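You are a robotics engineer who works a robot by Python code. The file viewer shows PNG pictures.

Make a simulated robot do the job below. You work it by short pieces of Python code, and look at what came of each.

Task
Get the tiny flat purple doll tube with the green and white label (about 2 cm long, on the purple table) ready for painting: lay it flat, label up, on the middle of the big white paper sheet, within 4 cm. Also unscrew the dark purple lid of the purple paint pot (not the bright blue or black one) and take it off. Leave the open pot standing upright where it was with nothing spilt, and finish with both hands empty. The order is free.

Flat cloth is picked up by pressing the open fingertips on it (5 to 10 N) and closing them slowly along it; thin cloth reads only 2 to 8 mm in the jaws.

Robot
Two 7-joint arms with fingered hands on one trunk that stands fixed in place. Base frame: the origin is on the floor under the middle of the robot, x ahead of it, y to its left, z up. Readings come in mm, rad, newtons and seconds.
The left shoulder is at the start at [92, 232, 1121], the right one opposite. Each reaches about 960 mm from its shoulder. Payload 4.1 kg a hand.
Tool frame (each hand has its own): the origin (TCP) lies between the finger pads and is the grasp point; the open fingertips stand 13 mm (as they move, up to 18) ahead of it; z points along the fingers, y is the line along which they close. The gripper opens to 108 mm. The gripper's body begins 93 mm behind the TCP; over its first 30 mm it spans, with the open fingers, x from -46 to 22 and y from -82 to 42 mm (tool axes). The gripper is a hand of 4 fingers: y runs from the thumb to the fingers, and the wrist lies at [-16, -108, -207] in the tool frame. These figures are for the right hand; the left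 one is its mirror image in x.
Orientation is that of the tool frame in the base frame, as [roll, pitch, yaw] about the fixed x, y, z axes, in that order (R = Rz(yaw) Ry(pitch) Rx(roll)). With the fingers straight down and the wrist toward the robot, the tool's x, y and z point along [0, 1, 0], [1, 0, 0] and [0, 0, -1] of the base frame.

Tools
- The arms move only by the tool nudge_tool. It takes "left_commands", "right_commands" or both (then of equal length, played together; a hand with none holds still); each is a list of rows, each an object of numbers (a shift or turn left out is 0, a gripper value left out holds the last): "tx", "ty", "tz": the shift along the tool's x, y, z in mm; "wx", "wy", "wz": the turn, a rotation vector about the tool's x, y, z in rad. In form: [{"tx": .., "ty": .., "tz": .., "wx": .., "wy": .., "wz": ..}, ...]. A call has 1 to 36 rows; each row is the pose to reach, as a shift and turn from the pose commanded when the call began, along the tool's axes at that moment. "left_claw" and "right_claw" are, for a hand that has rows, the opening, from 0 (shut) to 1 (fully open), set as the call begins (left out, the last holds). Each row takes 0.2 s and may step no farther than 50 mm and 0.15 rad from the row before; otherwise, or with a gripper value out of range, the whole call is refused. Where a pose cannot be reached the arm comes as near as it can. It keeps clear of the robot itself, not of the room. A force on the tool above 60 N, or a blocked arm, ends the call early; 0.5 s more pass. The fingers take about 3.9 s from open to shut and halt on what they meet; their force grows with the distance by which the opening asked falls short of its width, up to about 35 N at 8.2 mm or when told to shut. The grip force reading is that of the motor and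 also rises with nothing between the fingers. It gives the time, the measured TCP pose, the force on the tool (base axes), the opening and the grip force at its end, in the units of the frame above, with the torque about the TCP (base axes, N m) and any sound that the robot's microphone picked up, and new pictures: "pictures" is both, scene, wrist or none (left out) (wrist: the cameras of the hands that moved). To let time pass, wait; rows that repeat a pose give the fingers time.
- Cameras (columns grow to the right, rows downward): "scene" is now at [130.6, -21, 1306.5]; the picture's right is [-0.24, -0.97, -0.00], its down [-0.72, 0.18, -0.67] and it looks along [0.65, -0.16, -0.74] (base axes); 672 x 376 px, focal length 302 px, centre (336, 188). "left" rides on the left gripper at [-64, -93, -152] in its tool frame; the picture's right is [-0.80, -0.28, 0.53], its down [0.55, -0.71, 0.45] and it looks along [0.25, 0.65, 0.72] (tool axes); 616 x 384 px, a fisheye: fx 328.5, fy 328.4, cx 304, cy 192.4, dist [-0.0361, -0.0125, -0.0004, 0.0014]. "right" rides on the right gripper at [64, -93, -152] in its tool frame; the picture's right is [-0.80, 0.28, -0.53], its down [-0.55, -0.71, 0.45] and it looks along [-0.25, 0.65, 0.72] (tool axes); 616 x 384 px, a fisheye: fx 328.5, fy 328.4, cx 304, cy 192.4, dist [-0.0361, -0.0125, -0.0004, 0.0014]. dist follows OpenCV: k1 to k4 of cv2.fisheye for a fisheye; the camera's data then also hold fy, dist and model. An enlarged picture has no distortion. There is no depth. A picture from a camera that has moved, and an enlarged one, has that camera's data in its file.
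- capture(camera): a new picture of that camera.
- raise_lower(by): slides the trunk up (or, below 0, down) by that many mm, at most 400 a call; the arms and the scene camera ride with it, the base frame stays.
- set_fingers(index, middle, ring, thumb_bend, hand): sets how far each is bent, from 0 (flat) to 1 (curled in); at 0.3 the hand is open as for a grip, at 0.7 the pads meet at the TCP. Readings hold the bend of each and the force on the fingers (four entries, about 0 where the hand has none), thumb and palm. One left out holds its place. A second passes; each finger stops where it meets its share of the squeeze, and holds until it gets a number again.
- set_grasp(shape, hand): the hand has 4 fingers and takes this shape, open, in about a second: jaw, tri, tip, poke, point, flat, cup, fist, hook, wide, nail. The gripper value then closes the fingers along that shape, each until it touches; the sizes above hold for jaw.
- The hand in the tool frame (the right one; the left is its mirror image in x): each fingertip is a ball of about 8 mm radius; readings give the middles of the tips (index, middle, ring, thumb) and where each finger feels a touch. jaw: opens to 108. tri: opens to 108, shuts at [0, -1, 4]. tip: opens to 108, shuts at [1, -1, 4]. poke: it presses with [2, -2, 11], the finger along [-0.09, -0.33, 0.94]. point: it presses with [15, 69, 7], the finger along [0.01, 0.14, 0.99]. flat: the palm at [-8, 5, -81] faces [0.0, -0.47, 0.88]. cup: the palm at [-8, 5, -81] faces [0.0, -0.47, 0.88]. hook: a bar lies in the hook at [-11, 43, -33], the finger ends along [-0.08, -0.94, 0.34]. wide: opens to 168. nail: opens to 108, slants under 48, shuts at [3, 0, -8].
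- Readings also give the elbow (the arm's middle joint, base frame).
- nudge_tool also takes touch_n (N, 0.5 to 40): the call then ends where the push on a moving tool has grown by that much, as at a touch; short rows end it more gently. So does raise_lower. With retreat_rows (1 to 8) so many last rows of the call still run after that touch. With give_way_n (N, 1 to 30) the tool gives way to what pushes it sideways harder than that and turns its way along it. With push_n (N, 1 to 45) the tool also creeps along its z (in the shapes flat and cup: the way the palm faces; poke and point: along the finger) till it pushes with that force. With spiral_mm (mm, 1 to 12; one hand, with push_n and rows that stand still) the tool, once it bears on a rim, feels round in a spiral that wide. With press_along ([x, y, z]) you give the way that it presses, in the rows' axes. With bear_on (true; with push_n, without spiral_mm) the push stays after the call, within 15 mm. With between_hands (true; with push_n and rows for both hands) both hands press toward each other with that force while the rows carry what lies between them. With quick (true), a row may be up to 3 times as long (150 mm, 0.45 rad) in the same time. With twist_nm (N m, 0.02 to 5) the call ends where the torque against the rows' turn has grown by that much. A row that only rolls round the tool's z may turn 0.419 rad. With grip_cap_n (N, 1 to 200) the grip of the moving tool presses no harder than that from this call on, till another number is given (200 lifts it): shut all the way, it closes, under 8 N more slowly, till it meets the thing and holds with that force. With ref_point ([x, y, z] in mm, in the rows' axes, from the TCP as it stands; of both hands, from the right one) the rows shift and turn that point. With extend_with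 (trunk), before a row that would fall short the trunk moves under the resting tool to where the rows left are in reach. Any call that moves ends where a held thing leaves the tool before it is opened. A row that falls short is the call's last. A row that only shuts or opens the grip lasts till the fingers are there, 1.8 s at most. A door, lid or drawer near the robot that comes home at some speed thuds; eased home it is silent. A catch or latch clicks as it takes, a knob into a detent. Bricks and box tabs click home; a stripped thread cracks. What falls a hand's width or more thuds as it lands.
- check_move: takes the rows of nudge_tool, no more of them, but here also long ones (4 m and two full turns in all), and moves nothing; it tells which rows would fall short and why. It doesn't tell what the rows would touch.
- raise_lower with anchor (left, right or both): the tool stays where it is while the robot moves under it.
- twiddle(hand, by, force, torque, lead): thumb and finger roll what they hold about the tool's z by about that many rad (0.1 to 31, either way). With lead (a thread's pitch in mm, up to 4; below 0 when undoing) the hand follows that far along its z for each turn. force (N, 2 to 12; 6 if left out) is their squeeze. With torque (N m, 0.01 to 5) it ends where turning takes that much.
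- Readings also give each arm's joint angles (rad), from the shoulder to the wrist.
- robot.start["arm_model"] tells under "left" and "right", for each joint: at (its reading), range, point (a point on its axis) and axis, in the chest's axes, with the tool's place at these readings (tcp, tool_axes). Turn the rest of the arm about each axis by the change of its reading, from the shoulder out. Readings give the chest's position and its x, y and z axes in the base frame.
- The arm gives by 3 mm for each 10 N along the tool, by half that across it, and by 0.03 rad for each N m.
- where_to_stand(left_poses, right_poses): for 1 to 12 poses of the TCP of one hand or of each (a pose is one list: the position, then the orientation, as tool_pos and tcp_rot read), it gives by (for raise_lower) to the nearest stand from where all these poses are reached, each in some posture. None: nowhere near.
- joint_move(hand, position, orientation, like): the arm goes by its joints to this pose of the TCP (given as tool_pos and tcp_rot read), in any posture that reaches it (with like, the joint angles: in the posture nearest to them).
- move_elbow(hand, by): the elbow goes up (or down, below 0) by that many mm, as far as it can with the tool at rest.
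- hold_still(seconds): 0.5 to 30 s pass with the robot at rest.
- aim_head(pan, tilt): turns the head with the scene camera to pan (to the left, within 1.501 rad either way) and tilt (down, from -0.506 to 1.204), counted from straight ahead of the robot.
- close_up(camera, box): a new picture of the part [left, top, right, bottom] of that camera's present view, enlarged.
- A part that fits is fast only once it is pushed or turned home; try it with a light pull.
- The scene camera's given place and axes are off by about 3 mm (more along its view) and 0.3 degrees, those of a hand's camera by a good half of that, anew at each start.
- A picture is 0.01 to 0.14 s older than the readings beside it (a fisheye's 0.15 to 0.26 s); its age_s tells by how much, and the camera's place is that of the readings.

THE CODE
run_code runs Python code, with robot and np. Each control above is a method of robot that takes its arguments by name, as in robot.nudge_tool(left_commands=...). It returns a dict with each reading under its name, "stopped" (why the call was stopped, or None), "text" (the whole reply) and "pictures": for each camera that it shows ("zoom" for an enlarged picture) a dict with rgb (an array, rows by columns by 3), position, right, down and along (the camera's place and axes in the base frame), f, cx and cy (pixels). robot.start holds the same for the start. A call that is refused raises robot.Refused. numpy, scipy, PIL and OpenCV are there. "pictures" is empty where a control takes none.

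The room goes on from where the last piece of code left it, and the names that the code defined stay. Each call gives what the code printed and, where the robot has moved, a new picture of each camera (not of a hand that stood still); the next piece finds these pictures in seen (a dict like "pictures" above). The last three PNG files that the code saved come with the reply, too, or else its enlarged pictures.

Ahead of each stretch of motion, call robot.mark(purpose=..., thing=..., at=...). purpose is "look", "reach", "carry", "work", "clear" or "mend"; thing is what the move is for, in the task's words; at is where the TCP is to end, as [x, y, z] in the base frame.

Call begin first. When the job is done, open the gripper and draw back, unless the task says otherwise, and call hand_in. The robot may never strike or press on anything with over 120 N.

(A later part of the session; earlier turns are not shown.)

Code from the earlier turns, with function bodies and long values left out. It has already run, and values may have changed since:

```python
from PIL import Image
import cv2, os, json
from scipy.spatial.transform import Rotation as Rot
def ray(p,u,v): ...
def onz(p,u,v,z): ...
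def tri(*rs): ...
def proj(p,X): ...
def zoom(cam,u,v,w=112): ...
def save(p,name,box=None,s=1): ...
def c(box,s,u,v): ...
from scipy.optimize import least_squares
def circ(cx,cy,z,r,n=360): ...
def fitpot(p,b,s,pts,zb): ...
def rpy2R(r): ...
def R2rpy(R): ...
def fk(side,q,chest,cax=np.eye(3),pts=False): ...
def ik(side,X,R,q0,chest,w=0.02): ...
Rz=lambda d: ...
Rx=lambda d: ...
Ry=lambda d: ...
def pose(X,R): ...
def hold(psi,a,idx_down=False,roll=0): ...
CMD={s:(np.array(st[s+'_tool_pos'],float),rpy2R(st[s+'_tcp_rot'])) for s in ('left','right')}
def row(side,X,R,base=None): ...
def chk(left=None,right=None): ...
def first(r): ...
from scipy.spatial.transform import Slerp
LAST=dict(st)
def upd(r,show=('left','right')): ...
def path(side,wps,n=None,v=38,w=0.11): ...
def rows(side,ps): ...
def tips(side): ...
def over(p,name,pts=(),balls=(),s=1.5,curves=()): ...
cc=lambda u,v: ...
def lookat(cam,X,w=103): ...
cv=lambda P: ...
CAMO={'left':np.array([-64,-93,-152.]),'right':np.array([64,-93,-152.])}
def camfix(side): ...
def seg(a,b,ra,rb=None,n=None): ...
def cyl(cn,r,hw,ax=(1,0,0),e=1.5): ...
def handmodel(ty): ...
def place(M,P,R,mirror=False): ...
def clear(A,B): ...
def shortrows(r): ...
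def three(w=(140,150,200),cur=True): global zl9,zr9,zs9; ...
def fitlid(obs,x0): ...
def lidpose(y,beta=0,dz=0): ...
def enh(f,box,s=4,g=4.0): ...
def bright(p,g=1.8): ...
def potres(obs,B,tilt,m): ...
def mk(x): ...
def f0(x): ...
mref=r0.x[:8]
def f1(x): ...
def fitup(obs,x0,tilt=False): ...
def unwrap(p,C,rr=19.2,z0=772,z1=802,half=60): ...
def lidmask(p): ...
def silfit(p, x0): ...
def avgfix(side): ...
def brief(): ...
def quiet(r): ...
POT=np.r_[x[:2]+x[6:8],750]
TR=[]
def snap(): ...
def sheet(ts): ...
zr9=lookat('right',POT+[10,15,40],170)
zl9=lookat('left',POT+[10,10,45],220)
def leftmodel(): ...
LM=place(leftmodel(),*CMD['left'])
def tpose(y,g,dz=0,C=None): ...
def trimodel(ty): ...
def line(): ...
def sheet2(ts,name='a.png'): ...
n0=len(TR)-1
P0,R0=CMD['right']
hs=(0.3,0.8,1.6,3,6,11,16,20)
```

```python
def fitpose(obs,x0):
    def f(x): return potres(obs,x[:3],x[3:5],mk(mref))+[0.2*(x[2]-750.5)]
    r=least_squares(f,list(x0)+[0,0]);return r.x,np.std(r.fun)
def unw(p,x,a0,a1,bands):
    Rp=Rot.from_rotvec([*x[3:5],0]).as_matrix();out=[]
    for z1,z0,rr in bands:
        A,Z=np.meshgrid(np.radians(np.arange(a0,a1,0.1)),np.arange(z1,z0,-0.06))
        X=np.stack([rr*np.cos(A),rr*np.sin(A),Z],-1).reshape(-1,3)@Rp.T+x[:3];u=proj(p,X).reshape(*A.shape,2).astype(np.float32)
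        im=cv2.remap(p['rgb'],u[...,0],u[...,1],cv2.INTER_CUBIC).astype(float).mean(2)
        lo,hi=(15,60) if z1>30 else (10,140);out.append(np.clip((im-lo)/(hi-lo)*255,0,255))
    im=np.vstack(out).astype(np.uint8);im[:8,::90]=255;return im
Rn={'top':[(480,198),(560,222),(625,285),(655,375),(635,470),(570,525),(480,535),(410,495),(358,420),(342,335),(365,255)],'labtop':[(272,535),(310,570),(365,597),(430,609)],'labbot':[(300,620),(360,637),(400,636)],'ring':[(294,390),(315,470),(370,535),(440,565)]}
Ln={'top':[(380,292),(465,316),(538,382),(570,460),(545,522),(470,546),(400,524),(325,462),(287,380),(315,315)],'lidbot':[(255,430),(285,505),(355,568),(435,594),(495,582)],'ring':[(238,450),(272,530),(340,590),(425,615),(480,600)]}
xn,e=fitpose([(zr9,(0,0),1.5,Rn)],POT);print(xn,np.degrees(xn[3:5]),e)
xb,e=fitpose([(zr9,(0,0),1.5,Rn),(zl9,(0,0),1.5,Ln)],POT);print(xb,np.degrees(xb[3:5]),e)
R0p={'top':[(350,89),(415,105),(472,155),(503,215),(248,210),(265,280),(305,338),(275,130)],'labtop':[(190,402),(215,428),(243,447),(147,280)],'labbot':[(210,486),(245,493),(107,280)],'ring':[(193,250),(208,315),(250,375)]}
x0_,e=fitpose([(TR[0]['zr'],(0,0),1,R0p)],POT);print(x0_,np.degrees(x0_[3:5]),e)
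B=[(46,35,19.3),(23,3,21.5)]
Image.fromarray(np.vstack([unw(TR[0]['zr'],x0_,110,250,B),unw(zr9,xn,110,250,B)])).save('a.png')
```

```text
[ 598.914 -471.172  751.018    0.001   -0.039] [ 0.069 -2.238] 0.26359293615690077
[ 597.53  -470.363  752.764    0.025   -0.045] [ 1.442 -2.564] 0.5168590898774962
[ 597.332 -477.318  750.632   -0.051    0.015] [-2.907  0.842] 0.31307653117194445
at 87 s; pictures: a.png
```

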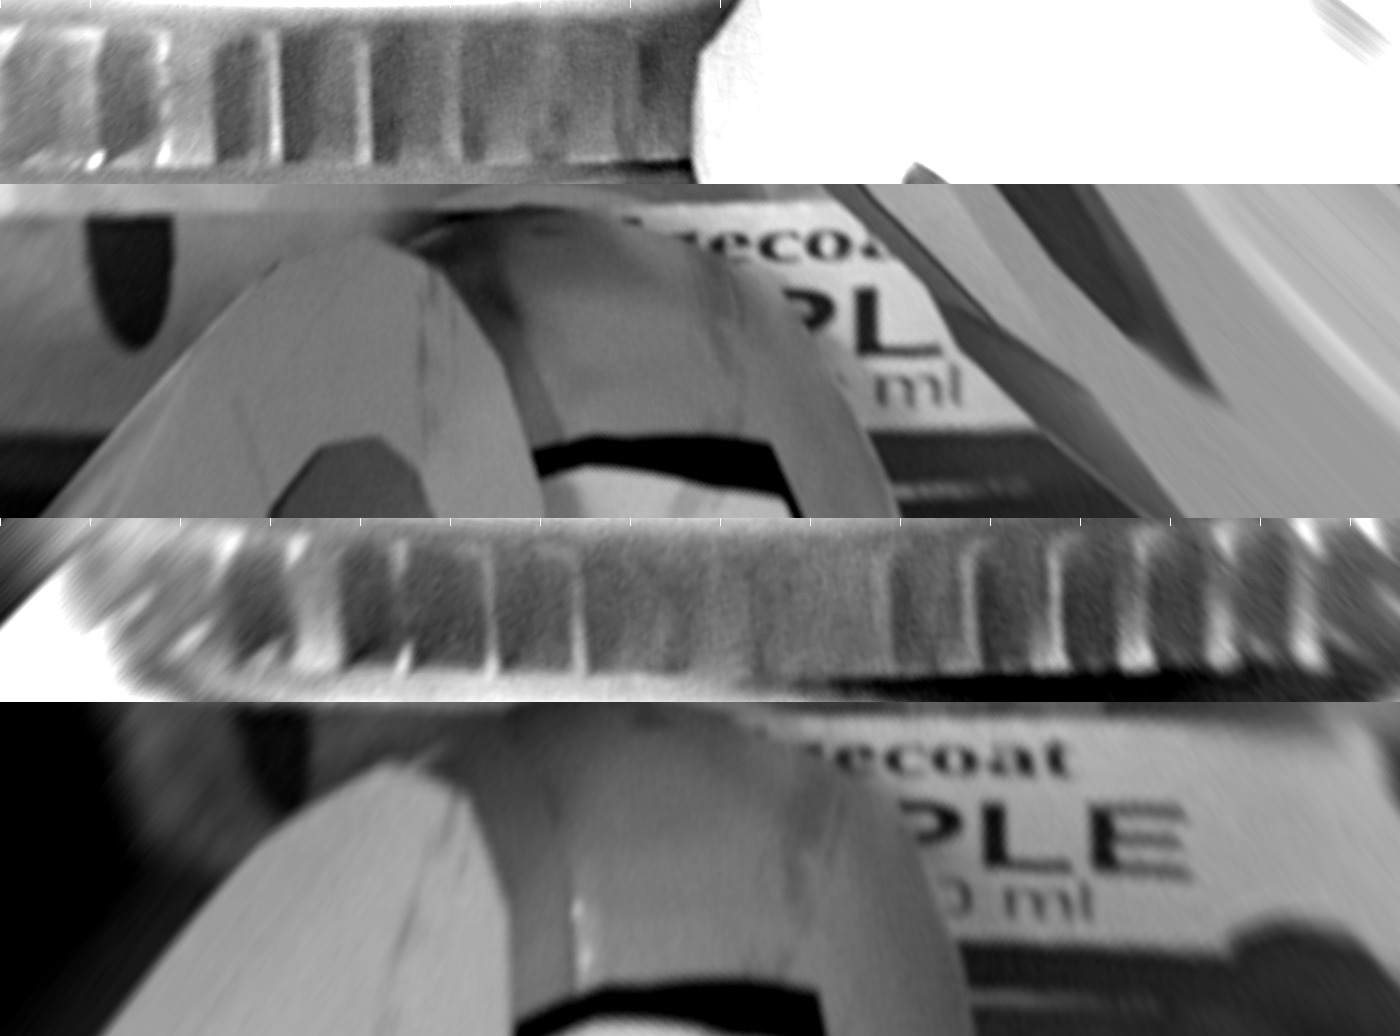

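```python
ims=[]
for t in TR[:10]:
    p=t['zr'];Rt=rpy2R(t['L']['right_tcp_rot'])
    q=dict(p);q['position']=CAMO['right']
    for k,v in (('right',[-0.7987,0.2834,-0.5308]),('down',[-0.5481,-0.7069,0.4472]),('along',[-0.2484,0.6481,0.72])): q[k]=np.array(v)
    a=p['rgb'].astype(float);m=((a[...,2]>1.25*a[...,0])&(a[...,2]>1.5*a[...,1])&(a[...,2]>25)).astype(np.uint8)
    m=cv2.morphologyEx(m,cv2.MORPH_OPEN,np.ones((7,7),np.uint8));cs,_=cv2.findContours(m,cv2.RETR_EXTERNAL,cv2.CHAIN_APPROX_NONE);C=max(cs,key=len)[:,0].astype(float)
    dirs=np.array([[np.cos(a_),-np.sin(a_)] for a_ in np.radians(np.arange(22,125,4))]);h=(C@dirs.T).max(0)+0.5
    r=least_squares(lambda x:(proj(q,circ(x[0],x[1],-1,18.6))@dirs.T).max(0)-h,[0,0]);x=r.x
    A,Z=np.meshgrid(np.radians(np.arange(20,-80,-0.1)),np.arange(1.5,7.5,0.08))
    X=np.stack([x[0]+19.3*np.cos(A),x[1]+19.3*np.sin(A),Z],-1).reshape(-1,3);u=proj(q,X).reshape(*A.shape,2).astype(np.float32)
    im=cv2.remap(p['rgb'],u[...,0],u[...,1],cv2.INTER_CUBIC).astype(float).mean(2);ims.append(np.clip((im-15)/45*255,0,255).astype(np.uint8));ims.append(np.zeros((4,1000),np.uint8))
    print(round(np.degrees(t['L']['right_tcp_rot'][2])-90,1),t['L']['right_torque'],x,round(np.std(r.fun),2))
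Image.fromarray(np.vstack(ims)).save('a.png')
```

```text
14.3 [-0.02, 0.02, 0.0] [0.585 1.932] 1.45
19.4 [0.0, 0.03, -0.15] [1.29  1.623] 1.18
24.9 [-0.05, -0.03, -0.36] [1.814 1.31 ] 1.35
30.4 [-0.02, -0.05, -0.47] [0.837 1.901] 1.02
35.9 [-0.01, -0.08, -0.63] [0.946 1.942] 1.03
41.8 [0.24, -0.22, -0.47] [0.879 2.157] 0.65
47.2 [0.36, -0.3, -0.66] [0.911 2.445] 0.94
52.6 [0.45, -0.38, -0.83] [0.908 2.685] 0.97
42.6 [0.31, -0.47, 0.0] [1.584 1.72 ] 0.93
36.6 [0.24, -0.53, 0.32] [1.854 1.286] 1.08
at 87 s; pictures: a.png
```

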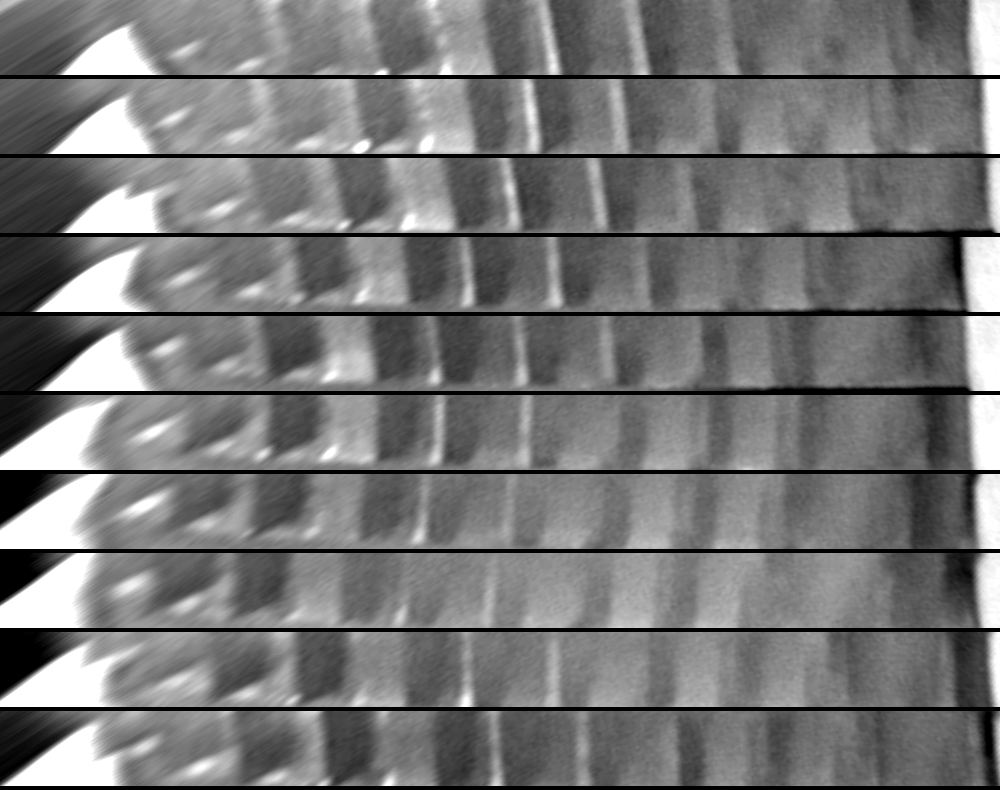

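```python
Image.fromarray(np.vstack([np.hstack([bright(t['zr'],1.6)['rgb'][60:540,90:530] for t in TR[i:i+4]]) for i in (0,4)]+[np.hstack([bright(t['zr'],1.6)['rgb'][60:540,90:530] for t in TR[8:11]]+[np.zeros((480,440,3),np.uint8)])])).save('a.png')
Image.fromarray(np.vstack([np.hstack([bright(t['zl'],1.6)['rgb'][50:530,70:510] for t in TR[i:i+4]]) for i in (0,4)]+[np.hstack([bright(t['zl'],1.6)['rgb'][50:530,70:510] for t in TR[8:11]]+[np.zeros((480,440,3),np.uint8)])])).save('b.png')
```

```text
at 87 s; pictures: a.png, b.png
```

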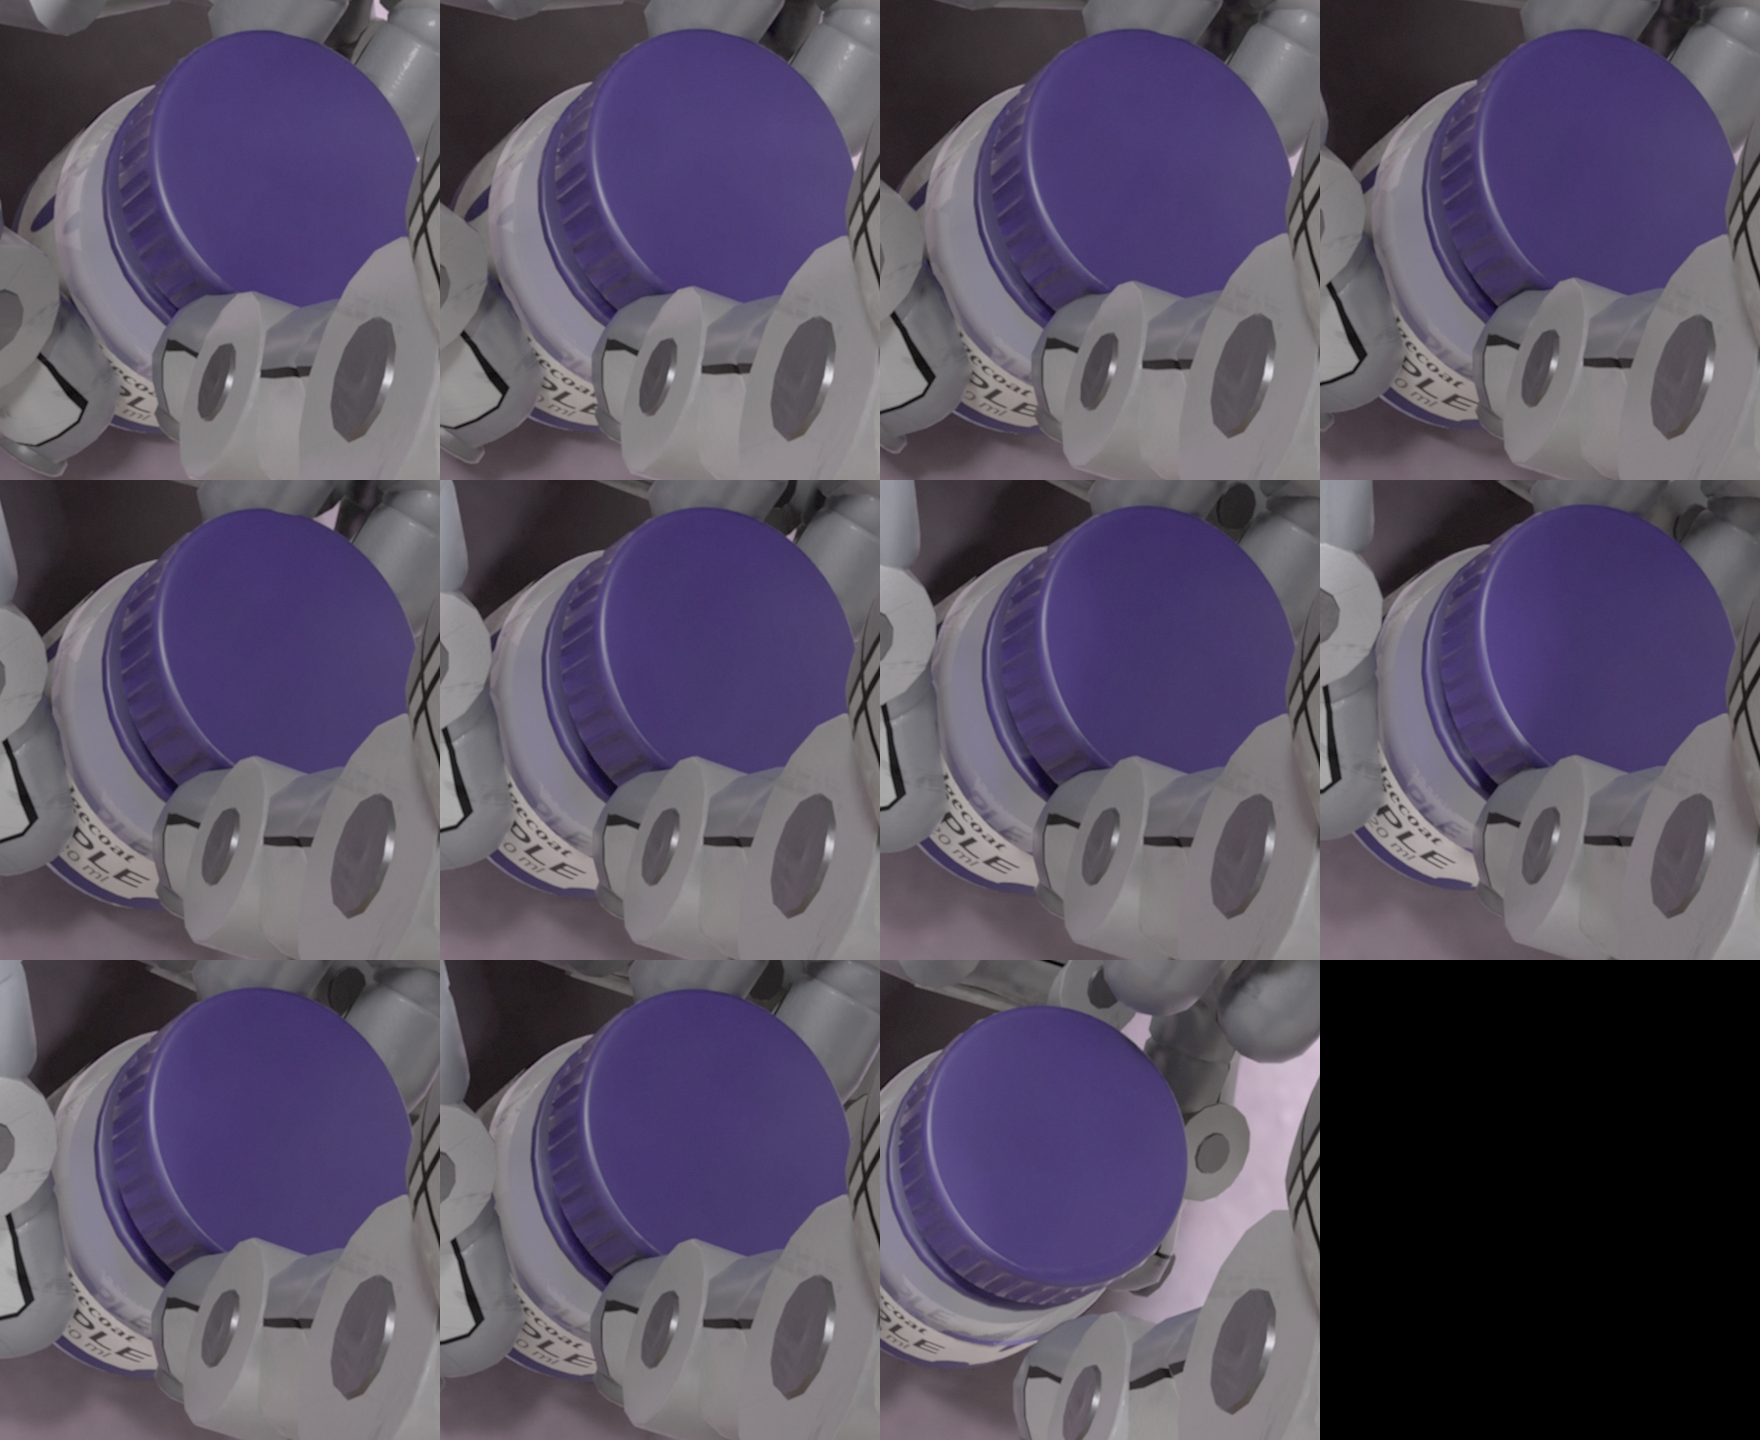

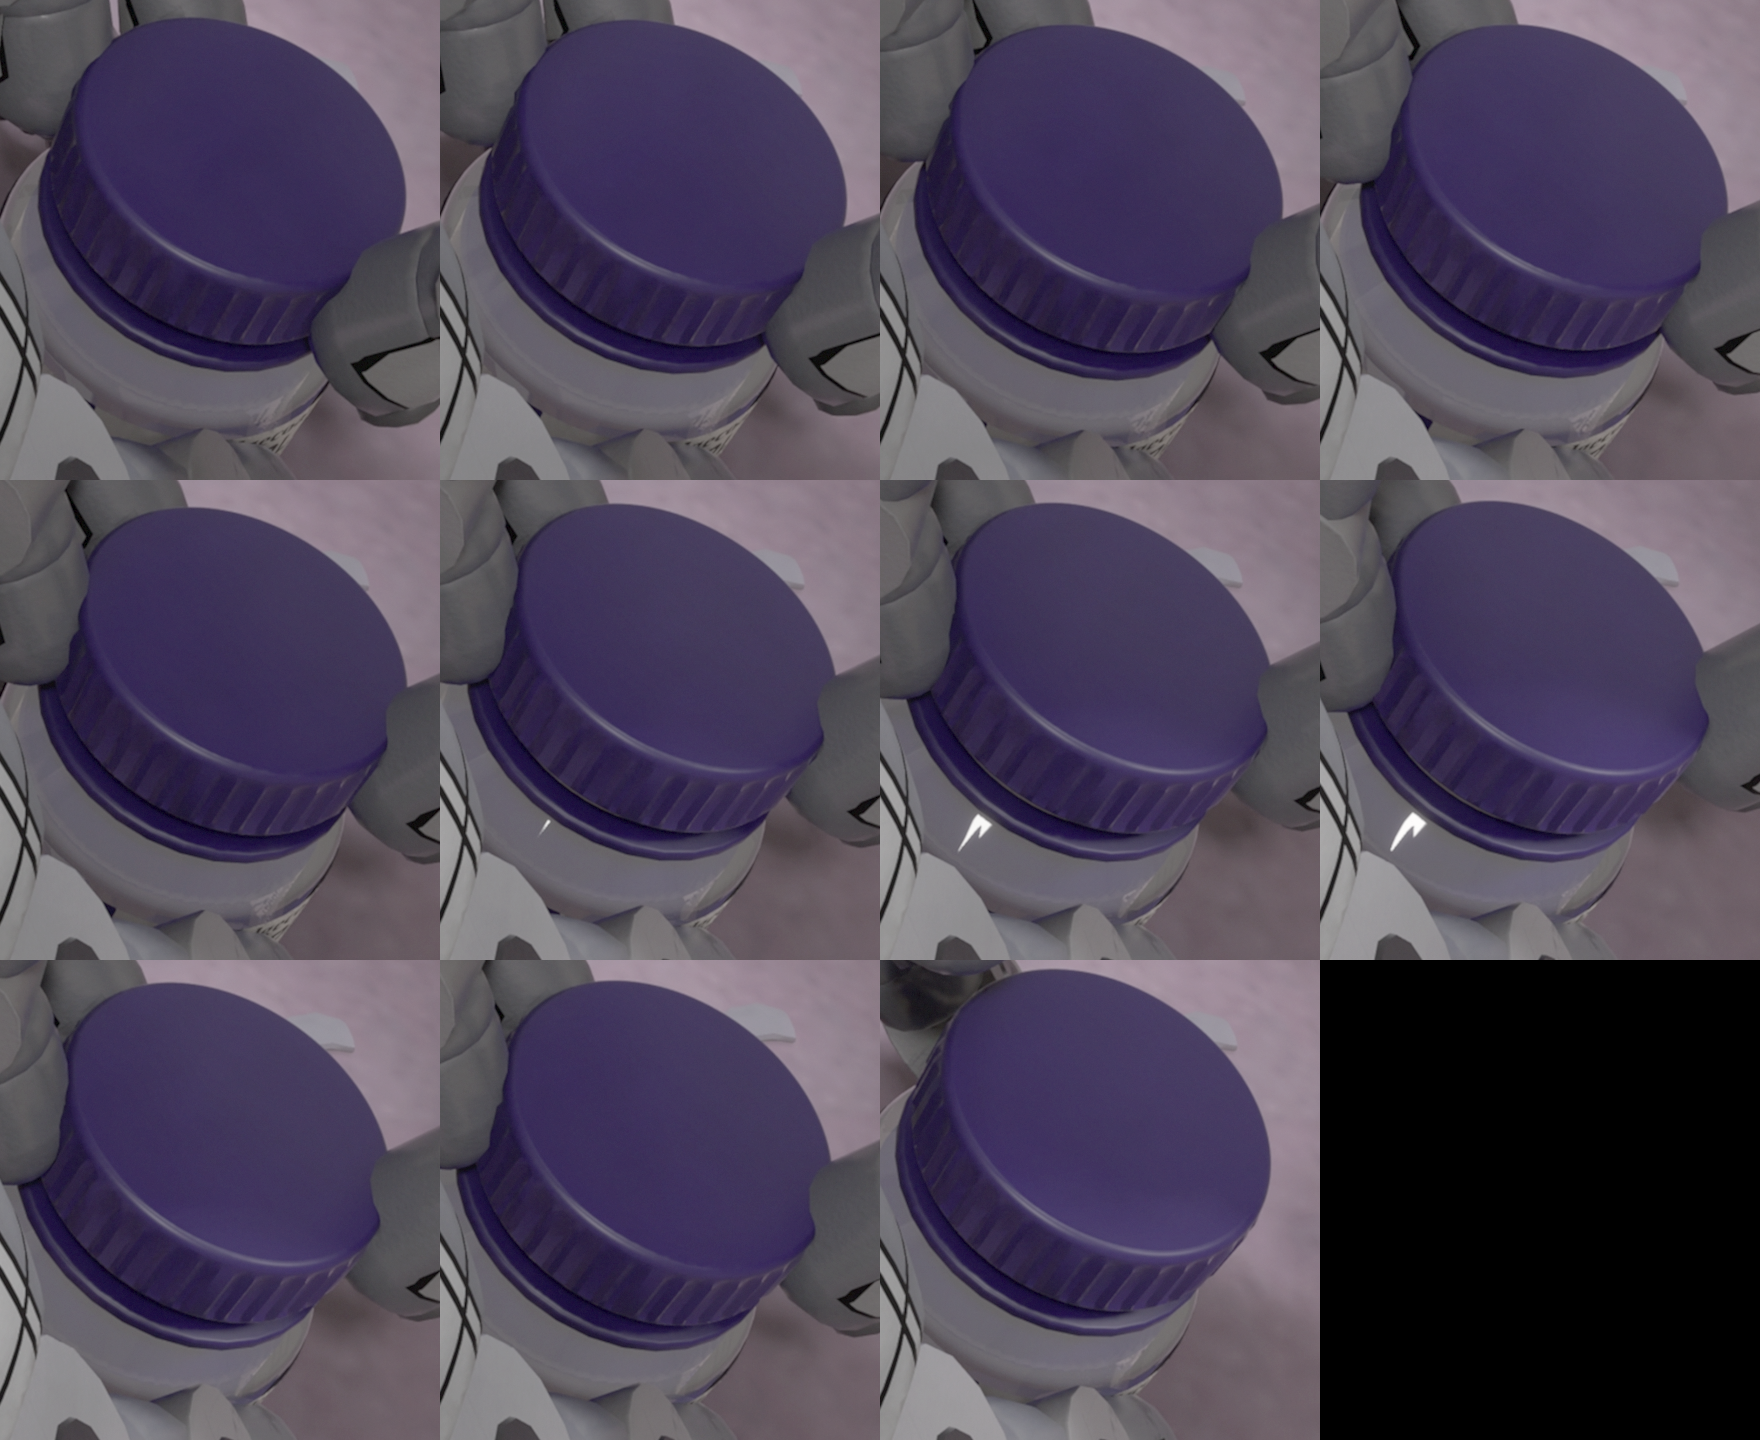

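```python
for i,t in enumerate(TR[:10]):
    L=t['L'];Rl_=rpy2R(L['left_tcp_rot']);Rr2=rpy2R(L['right_tcp_rot'])
    Pl_=(np.array(t['zl']['position'])-Rl_@CAMO['left']+L['left_tool_pos'])/2;Pr_=(np.array(t['zr']['position'])-Rr2@CAMO['right']+L['right_tool_pos'])/2
    print(i,Pr_-Pl_,clear(place(trimodel(22.8),Pr_,Rr2,True),place(leftmodel(),Pl_,Rl_))[:3],[L['left_fingertips'][k] for k in (0,3)],L['left_bend'],L['left_width'],L['left_gripper_force'],[L['right_fingertips'][k] for k in (0,1,3)])
Image.fromarray(np.hstack([cv2.resize(bright(TR[i]['zr'],1.8)['rgb'][0:230,270:616],None,fx=1.7,fy=1.7,interpolation=cv2.INTER_CUBIC) for i in (4,5,7)])).save('a.png')
```

```text
0 [ 0.382 -1.    27.905] [(2.4, 'middle', 'index'), (3.5, 'index', 'middle'), (4.6, 'index', 'index')] [[-1.2, 24.7, 4.7], [1.8, -25.5, 2.0]] [0.57, 1.0, 1.0, 0.56] 32.0 35.5 [[10.1, 21.7, 4.2], [-10.3, 21.4, 2.5], [-0.7, -22.2, 2.1]]
1 [ 1.025 -0.442 26.798] [(0.3, 'middle', 'index'), (1.5, 'index', 'middle'), (4.9, 'index', 'index')] [[0.1, 24.7, 4.1], [1.8, -25.5, 2.0]] [0.57, 1.0, 1.0, 0.56] 31.4 34.7 [[9.9, 22.5, 4.3], [-10.1, 21.2, 4.7], [-0.7, -22.2, 2.1]]
2 [ 1.796  0.032 27.811] [(0.3, 'middle', 'index'), (1.5, 'index', 'middle'), (5.1, 'index', 'index')] [[-0.3, 23.9, 3.8], [2.0, -25.6, 3.2]] [0.58, 1.0, 1.0, 0.55] 31.2 35.3 [[9.9, 22.5, 4.3], [-10.1, 21.2, 4.7], [-0.7, -22.2, 2.1]]
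3 [ 1.098  0.121 27.355] [(0.3, 'middle', 'index'), (0.5, 'index', 'middle'), (6.9, 'index', 'index')] [[0.6, 24.5, 3.1], [2.0, -25.6, 3.2]] [0.58, 1.0, 1.0, 0.56] 31.1 35.5 [[11.1, 22.4, 4.3], [-10.1, 21.2, 4.7], [-0.7, -22.2, 2.1]]
4 [ 1.246 -0.171 27.504] [(0.1, 'index', 'middle'), (1.0, 'middle', 'index'), (7.8, 'index', 'index')] [[-0.2, 23.8, 2.8], [2.0, -25.6, 3.2]] [0.58, 1.0, 1.0, 0.55] 31.4 34.9 [[11.1, 22.4, 4.3], [-10.1, 21.2, 4.7], [-0.9, -21.0, 1.9]]
5 [ 0.766  1.18  27.449] [(-1.3, 'index', 'middle'), (1.2, 'middle', 'index'), (6.5, 'middle', 'middle')] [[-0.1, 24.3, 2.7], [2.0, -25.6, 3.2]] [0.59, 1.0, 1.0, 0.56] 31.7 34.5 [[9.6, 23.3, 4.2], [-10.7, 21.4, 3.7], [-1.7, -21.4, 2.0]]
6 [ 1.063  1.523 27.869] [(-1.5, 'index', 'middle'), (1.8, 'middle', 'index'), (5.6, 'middle', 'middle')] [[0.1, 23.2, 3.0], [2.0, -25.6, 3.2]] [0.59, 1.0, 1.0, 0.56] 31.8 34.5 [[9.0, 22.9, 4.2], [-11.1, 19.8, 4.1], [-1.7, -21.4, 2.0]]
7 [ 0.38   1.907 28.283] [(-1.9, 'index', 'middle'), (2.6, 'middle', 'index'), (4.7, 'middle', 'middle')] [[0.1, 23.2, 3.0], [2.3, -23.8, 2.2]] [0.59, 1.0, 1.0, 0.56] 31.7 35.1 [[10.1, 22.9, 4.0], [-11.1, 19.8, 4.1], [-0.7, -20.5, 2.1]]
8 [ 0.079  3.217 28.002] [(-2.4, 'index', 'middle'), (2.1, 'middle', 'index'), (5.3, 'middle', 'middle')] [[-1.3, 22.1, 3.2], [2.1, -24.5, 2.6]] [0.6, 1.0, 1.0, 0.55] 31.9 34.2 [[11.6, 22.5, 4.0], [-9.7, 21.4, 3.5], [-1.5, -21.9, 1.6]]
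9 [-0.195  3.418 29.283] [(-0.9, 'index', 'middle'), (3.0, 'middle', 'index'), (7.6, 'middle', 'middle')] [[-2.0, 22.3, 3.8], [1.0, -24.1, 2.0]] [0.6, 1.0, 1.0, 0.56] 32.2 35.3 [[12.3, 21.1, 4.8], [-6.0, 21.0, 4.8], [-1.5, -21.9, 1.6]]
at 87 s; pictures: a.png
```

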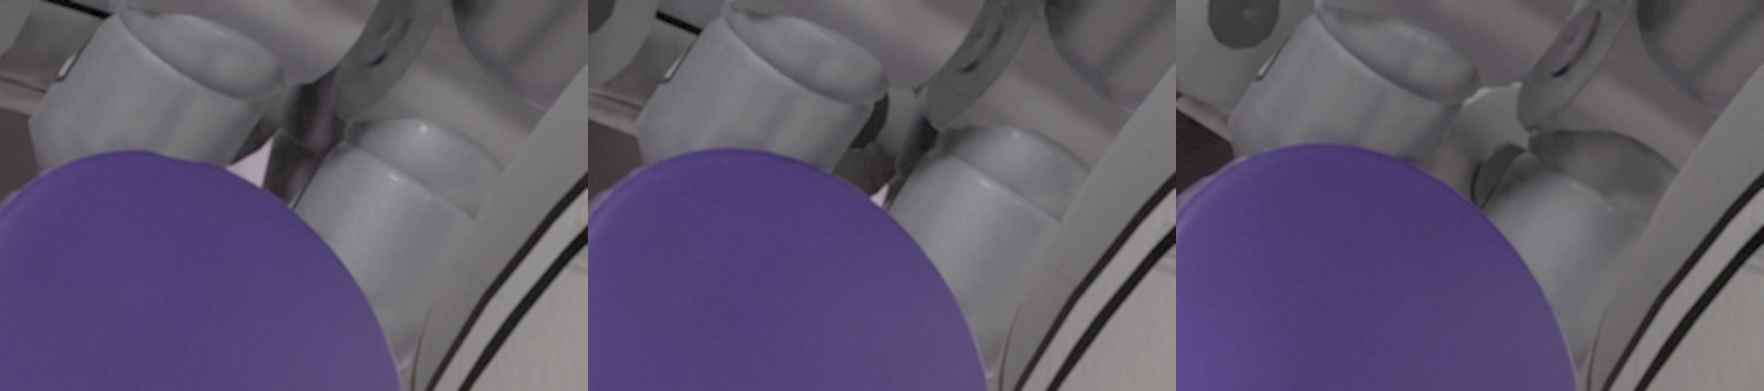

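```python
POT=np.array([597.0,-471.5,750.])
for psi in (-90,-85,-80,-75,-70,-65):
    H=hold(psi,34.5);PH=POT+[0,0,12.5]-H@np.array([1.2,0,4.0])
    print(psi,first(chk(left=[(PH,H),(PH+H[:,2]*3*[1,1,0],H)]))[:150])
for psi in (-100,-80):
    H=hold(psi,34.5);PH=POT+[0,0,12.5]-H@np.array([1.2,0,4.0]);LM=place(leftmodel(),PH,H)
    for g,zc_ in ((0,790.0),(-7,790.8)):
        print(psi,g,[(y,)+clear(place(trimodel(22.8),*tpose(y,g,0,np.r_[POT[:2],zc_]),True),LM)[0] for y in range(5,70,10)])
        print('   middle:',[(y,[c_ for c_ in clear(place(trimodel(22.8),*tpose(y,g,0,np.r_[POT[:2],zc_]),True),LM) if c_[1]=='middle'][0][0]) for y in range(5,70,10)],'open',[(y,)+clear(place(trimodel(27.5),*tpose(y,g,0,np.r_[POT[:2],zc_]),True),LM)[0] for y in (5,10,15,20)])
for y0 in (0,5,10,15):
    print(y0,first(chk(right=[tpose(y0,-7,20,np.r_[POT[:2],790.8])]+[tpose(y,-7,0,np.r_[POT[:2],790.8]) for y in range(y0,125,10)]))[:200])
```

```text
-90 every row is in reach
-85 every row is in reach
-80 left hand would fall short: row 1, 2 (row 1: the arm would meet the robot's body; short by 1.0 mm and 0.052 rad; no clear posture reaches the last pos
-75 left hand would fall short: row 1, 2 (row 1: the arm would meet the robot's body; short by 3.0 mm and 0.192 rad; no clear posture reaches the last pos
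-70 left hand would fall short: row 1, 2 (row 1: the arm would meet the robot's body; short by 3.0 mm and 0.244 rad; no clear posture reaches the last pos
-65 left hand would fall short: row 1, 2 (row 1: the arm would meet the robot's body; short by 4.0 mm and 0.367 rad; no clear posture reaches the last pos
-100 0 [(5, 3.8, 'index', 'index'), (15, 2.9, 'middle', 'index'), (25, 1.6, 'middle', 'index'), (35, 1.2, 'middle', 'index'), (45, 1.3, 'index', 'middle'), (55, -0.3, 'index', 'middle'), (65, 0.0, 'index', 'middle')]
   middle: [(5, 5.3), (15, 2.9), (25, 1.6), (35, 1.2), (45, 2.9), (55, 3.1), (65, 4.8)] open [(5, -0.3, 'index', 'index'), (10, 0.6, 'index', 'index'), (15, 1.5, 'middle', 'index'), (20, 0.1, 'middle', 'index')]
-100 -7 [(5, 5.1, 'index', 'index'), (15, 5.8, 'middle', 'index'), (25, 4.1, 'middle', 'index'), (35, 4.3, 'middle', 'index'), (45, 3.3, 'index', 'middle'), (55, 1.7, 'index', 'middle'), (65, 1.5, 'index', 'middle')]
   middle: [(5, 8.2), (15, 5.8), (25, 4.1), (35, 4.3), (45, 4.7), (55, 6.2), (65, 7.2)] open [(5, 1.4, 'index', 'index'), (10, 2.3, 'index', 'index'), (15, 3.5, 'index', 'index'), (20, 3.7, 'middle', 'index')]
-80 0 [(5, -0.5, 'cam', 'cam'), (15, 2.2, 'index', 'index'), (25, 3.8, 'index', 'index'), (35, 2.9, 'middle', 'index'), (45, 1.6, 'middle', 'index'), (55, 1.2, 'middle', 'index'), (65, 1.3, 'index', 'middle')]
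   middle: [(5, 10.5), (15, 8.2), (25, 5.3), (35, 2.9), (45, 1.6), (55, 1.2), (65, 2.9)] open [(5, -0.5, 'cam', 'cam'), (10, -1.4, 'index', 'index'), (15, -1.8, 'index', 'index'), (20, -1.2, 'index', 'index')]
-80 -7 [(5, -11.9, 'cam', 'cam'), (15, 3.9, 'index', 'index'), (25, 5.1, 'index', 'index'), (35, 5.8, 'middle', 'index'), (45, 4.1, 'middle', 'index'), (55, 4.3, 'middle', 'index'), (65, 3.3, 'index', 'middle')]
   middle: [(5, 13.9), (15, 11.0), (25, 8.2), (35, 5.8), (45, 4.1), (55, 4.3), (65, 4.7)] open [(5, -11.9, 'cam', 'cam'), (10, -2.8, 'cam', 'cam'), (15, 1.0, 'index', 'index'), (20, 0.9, 'index', 'index')]
0 every row is in reach
5 every row is in reach
10 every row is in reach
15 every row is in reach
at 87 s; pictures: scene
```

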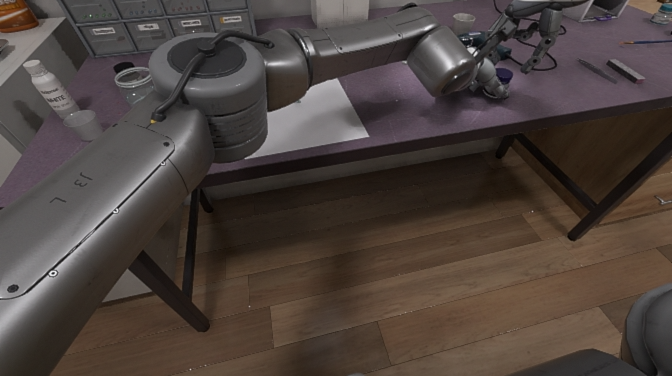

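```python
PSI=-92
POT=np.array([597.0,-471.3,750.])
H=hold(PSI,34.5);PH=POT+[0,0,12.8]-H@np.array([1.2,0,4.0])
Pl,Rl=CMD['left'];P0,R0=CMD['right']
Pt,Rt=tpose(10,-7,20,np.r_[POT[:2],790.8])
sl=Slerp([0,1],Rot.from_matrix([Rl,H]));sr=Slerp([0,1],Rot.from_matrix([R0,Rt]))
pl=[(Pl+(PH-Pl)*u,sl(v).as_matrix()) for u,v in zip((0,.3,.7,1,1,1,1),(0,0,.1,.35,.65,.9,1))]
pr=[(P0+(Pt-P0)*u,sr(u).as_matrix()) for u in (.05,.2,.4,.6,.8,.95,1)]
print([clear(place(trimodel(28.5),*b,True),place(leftmodel(),*a))[0] for a,b in zip(pl,pr)])
print([l for l in chk(left=pl,right=pr)['text'].split('\n') if 'fingertips' not in l])
robot.mark(purpose='mend',thing='purple paint pot and its lid',at=list(PH))
quiet(robot.nudge_tool(left_commands=rows('left',pl),right_commands=rows('right',pr),left_claw=49/108));brief()
print(LAST['right_joint angles'],LAST['right_elbow'])
three(cur=False)
```

```text
[(9.3, 'index', 'index'), (9.7, 'index', 'index'), (10.1, 'index', 'index'), (10.0, 'index', 'index'), (10.0, 'index', 'index'), (10.7, 'index', 'index'), (11.1, 'index', 'index')]
['every row is in reach']
left {'tool_pos': [597.4, -468.4, 768.3], 'tcp_rot': [3.139, 0.972, 1.529], 'contact_force': [0.0, 0.4, 0.7], 'torque': [0.0, 0.01, -0.01], 'gripper_force': 0.0, 'finger forces': [0.1, 0.1, 0.1, 0.0, 0.1, 0.0]}
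    [[-0.2, 32.0, 3.8], [8.9, -3.8, -50.9], [27.7, -6.8, -60.1], [2.9, -32.9, 2.0]] []
right {'tool_pos': [595.1, -470.7, 814.7], 'tcp_rot': [3.018, 0.003, 1.743], 'contact_force': [0.7, 0.1, -0.4], 'torque': [0.03, 0.01, 0.0], 'gripper_force': 0.0, 'finger forces': [0.0, 0.1, 0.0, 0.1, 0.1, 0.1]}
    [[9.1, 28.2, 3.9], [-10.3, 28.7, 4.3], [-27.1, -8.3, -59.4], [-2.0, -28.9, 3.0]] []
89.9 None []
[0.602, 0.962, 0.438, 1.679, -2.121, 1.798, 3.021] [270.4, -540.2, 737.8]
at 90 s; pictures: scene, right, left, a.png, b.png, c.png
```

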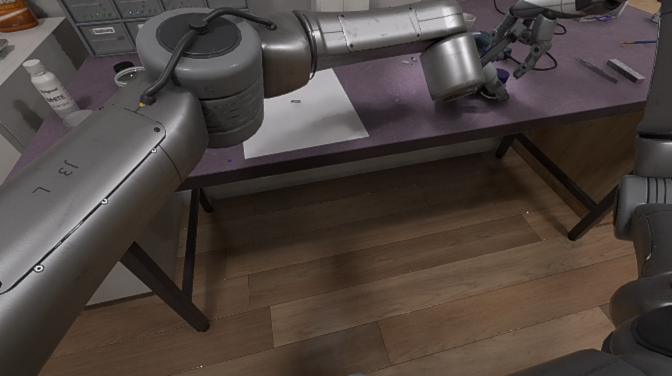

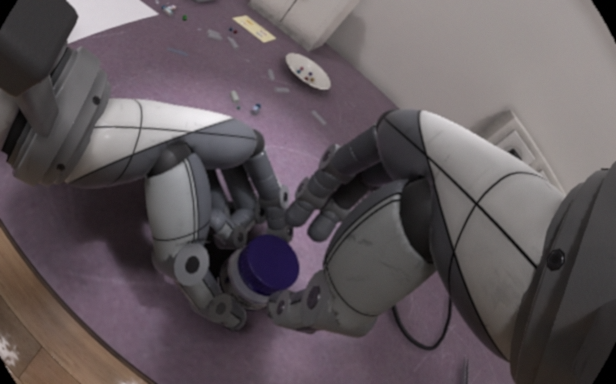

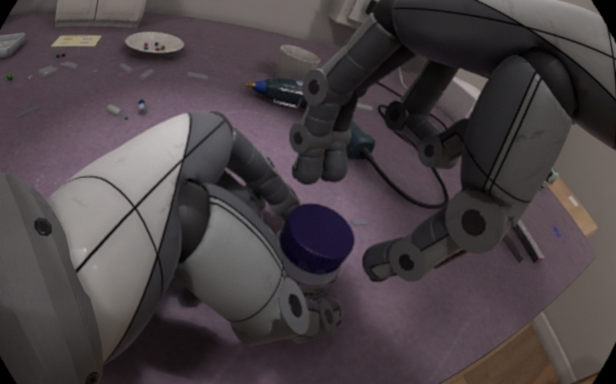

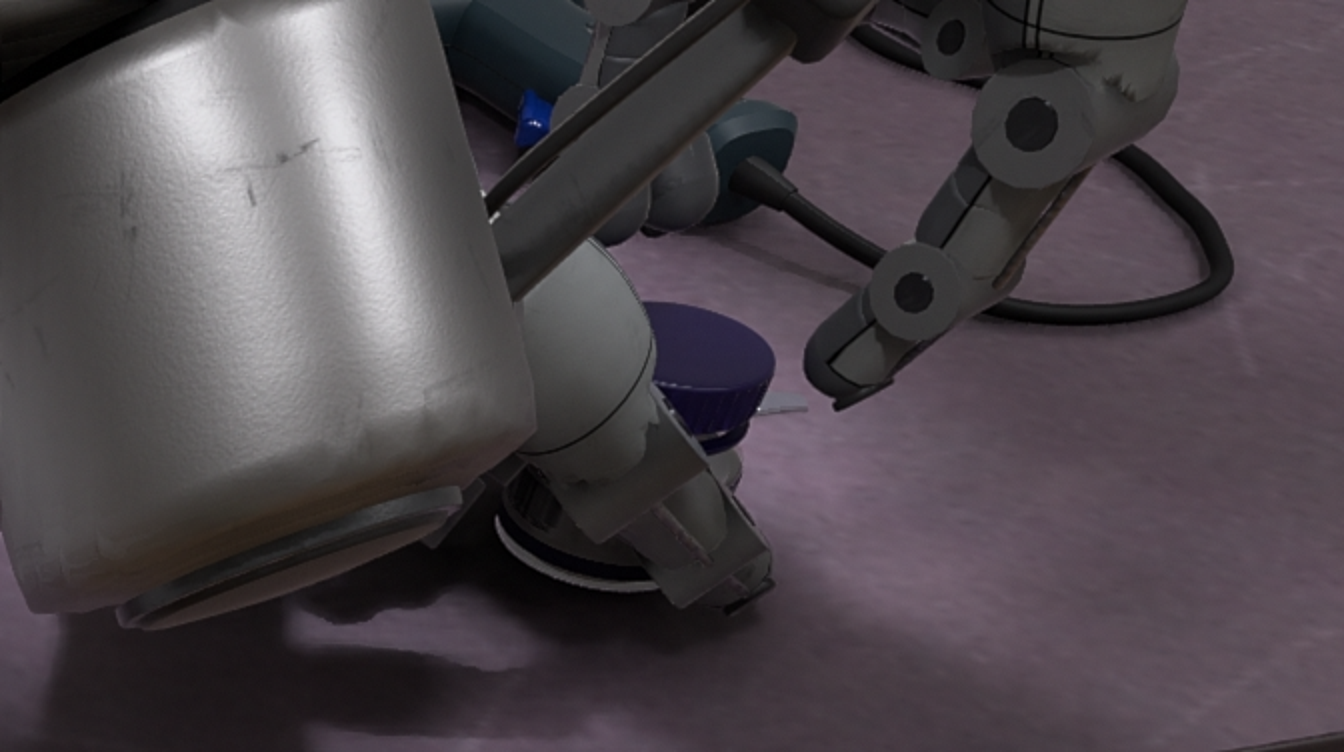

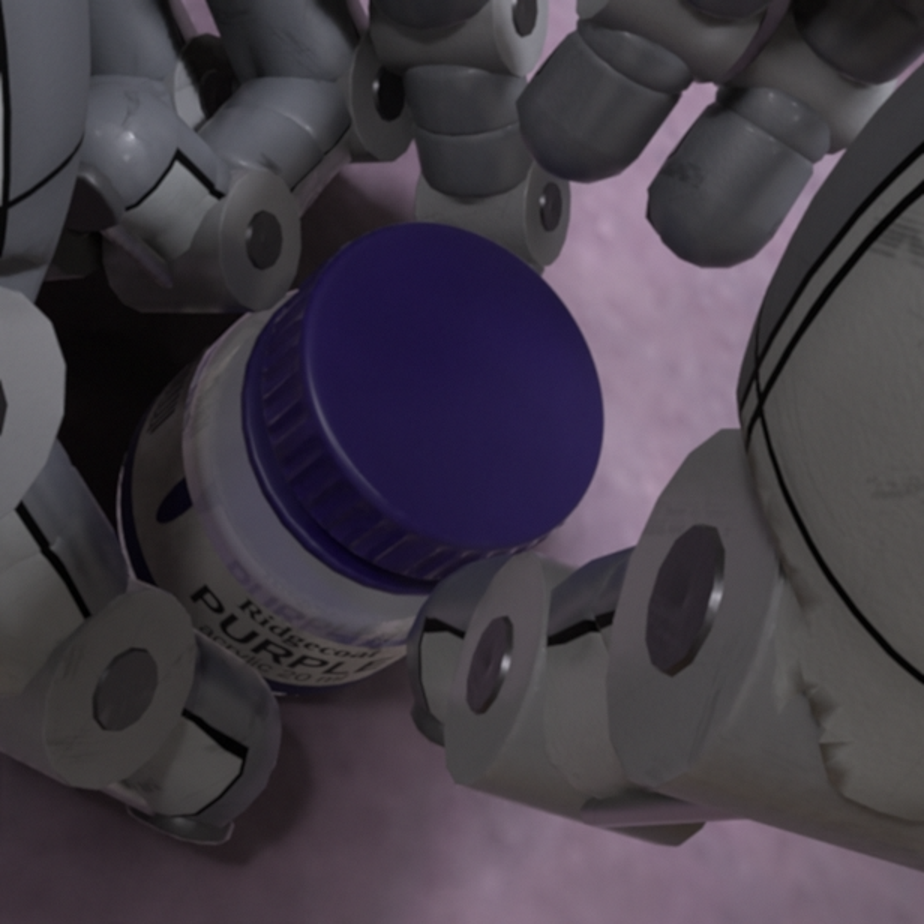

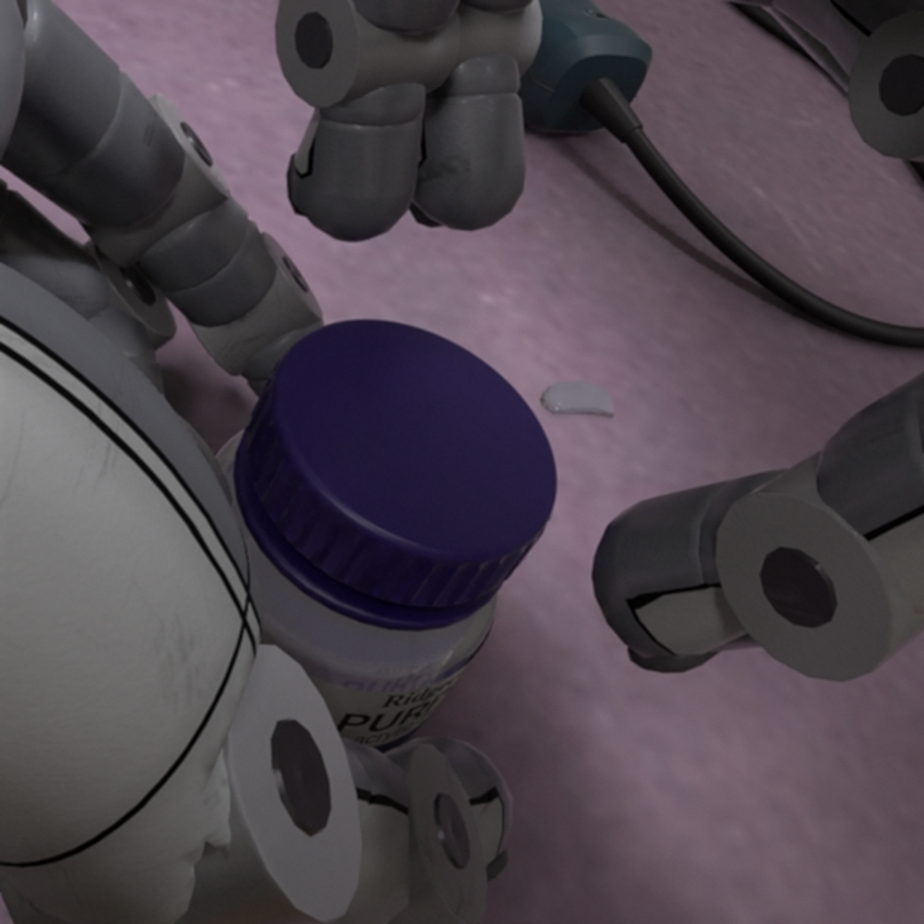

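```python
LB={'top':[(366,319),(450,341),(525,405),(556,480),(528,537),(452,558),(382,535),(310,477),(275,400),(302,341)],'lidbot':[(248,455),(278,527),(348,588),(428,609),(487,597)],'ring':[(233,475),(268,552),(338,610),(422,630),(476,616)],'labtop':[(335,684),(385,692),(440,680)],'labbot':[(385,751),(410,741)]}
RB={'top':[(422,222),(510,250),(575,322),(604,415),(585,495),(520,543),(440,543),(365,495),(322,425),(305,345),(330,262)],'lidbot':[(264,410),(290,490),(350,555),(420,580)],'ring':[(243,415),(270,505),(330,568),(405,594)],'labtop':[(182,460),(205,545),(255,605),(330,640)],'labbot':[(122,505),(140,575),(300,690),(345,683)]}
x,e=fitup([(zl9,(0,0),1.5,LB),(zr9,(0,0),1.5,RB)],POT[:2]);print(x,e)
Rl=CMD['left'][1];Plc=np.array(zl9['position'])-Rl@CAMO['left']
POT=np.r_[x[:2]+x[6:8],750]
T=np.array([Plc+Rl@np.array(t) for t in LAST['left_fingertips']])[[0,3]]
fw=Rz(PSI)@np.array([1,0,0.]);off=(POT-T.mean(0));print(Plc,'pot ahead of pinch',off@fw,'lateral',off@Rl[:,1],T,'h',T[:,2]-(750+x[8]))
```

```text
[ 596.763 -465.206   -0.064    1.788    0.403   -1.034   -0.251   -0.057   -0.806] 0.2969410476291993
[ 596.482 -468.906  768.197] pot ahead of pinch -5.2745060180617935 lateral 0.3085878788214962 [[ 628.33  -473.423  766.267]
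 [ 563.612 -467.619  764.626]] h [17.073 15.432]
at 90 s; pictures: none, as the robot has not moved
```

```python
Pl,Rl=CMD['left'];d=fw*(-4.6)+[0,0,-2.4]
robot.mark(purpose='mend',thing='purple paint pot',at=list(Pl+d))
quiet(robot.nudge_tool(left_commands=rows('left',[(Pl+d*.6,Rl),(Pl+d,Rl)])));print(CMD['left'][0]-Pl,LAST['left_contact_force'],LAST['left_finger forces'])
quiet(robot.nudge_tool(left_commands=[dict()],left_claw=0));brief()
three(cur=False)
```

```text
[ 0.743  4.722 -1.621] [-0.2, 0.0, 0.0] [0.0, 0.0, 0.1, 0.1, 0.1, 0.0]
left {'tool_pos': [597.7, -464.3, 765.7], 'tcp_rot': [3.136, 0.972, 1.526], 'contact_force': [0.4, -0.2, 0.1], 'torque': [0.01, 0.01, 0.03], 'gripper_force': 35.1, 'finger forces': [30.0, 0.1, 0.1, 0.1, 29.9, 0.0]}
    [[-0.7, 26.0, 4.6], [8.4, -2.7, -57.1], [27.4, -7.2, -66.3], [0.7, -23.8, 2.8]] ['left_touch: [[-0.3, 21.5, 3.3], -, -, [1.9, -17.6, 1.6]]']
right {'tool_pos': [595.1, -470.9, 814.7], 'tcp_rot': [3.02, 0.005, 1.744], 'contact_force': [0.1, 0.2, 0.2], 'torque': [0.02, -0.01, 0.03], 'gripper_force': 0.1, 'finger forces': [0.0, 0.0, 0.1, 0.0, 0.0, 0.0]}
    [[9.1, 28.2, 3.9], [-10.3, 28.7, 4.3], [-27.1, -8.3, -59.4], [-2.0, -28.9, 3.0]] []
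92.1 None []
at 92 s; pictures: scene, left, a.png, b.png, c.png
```

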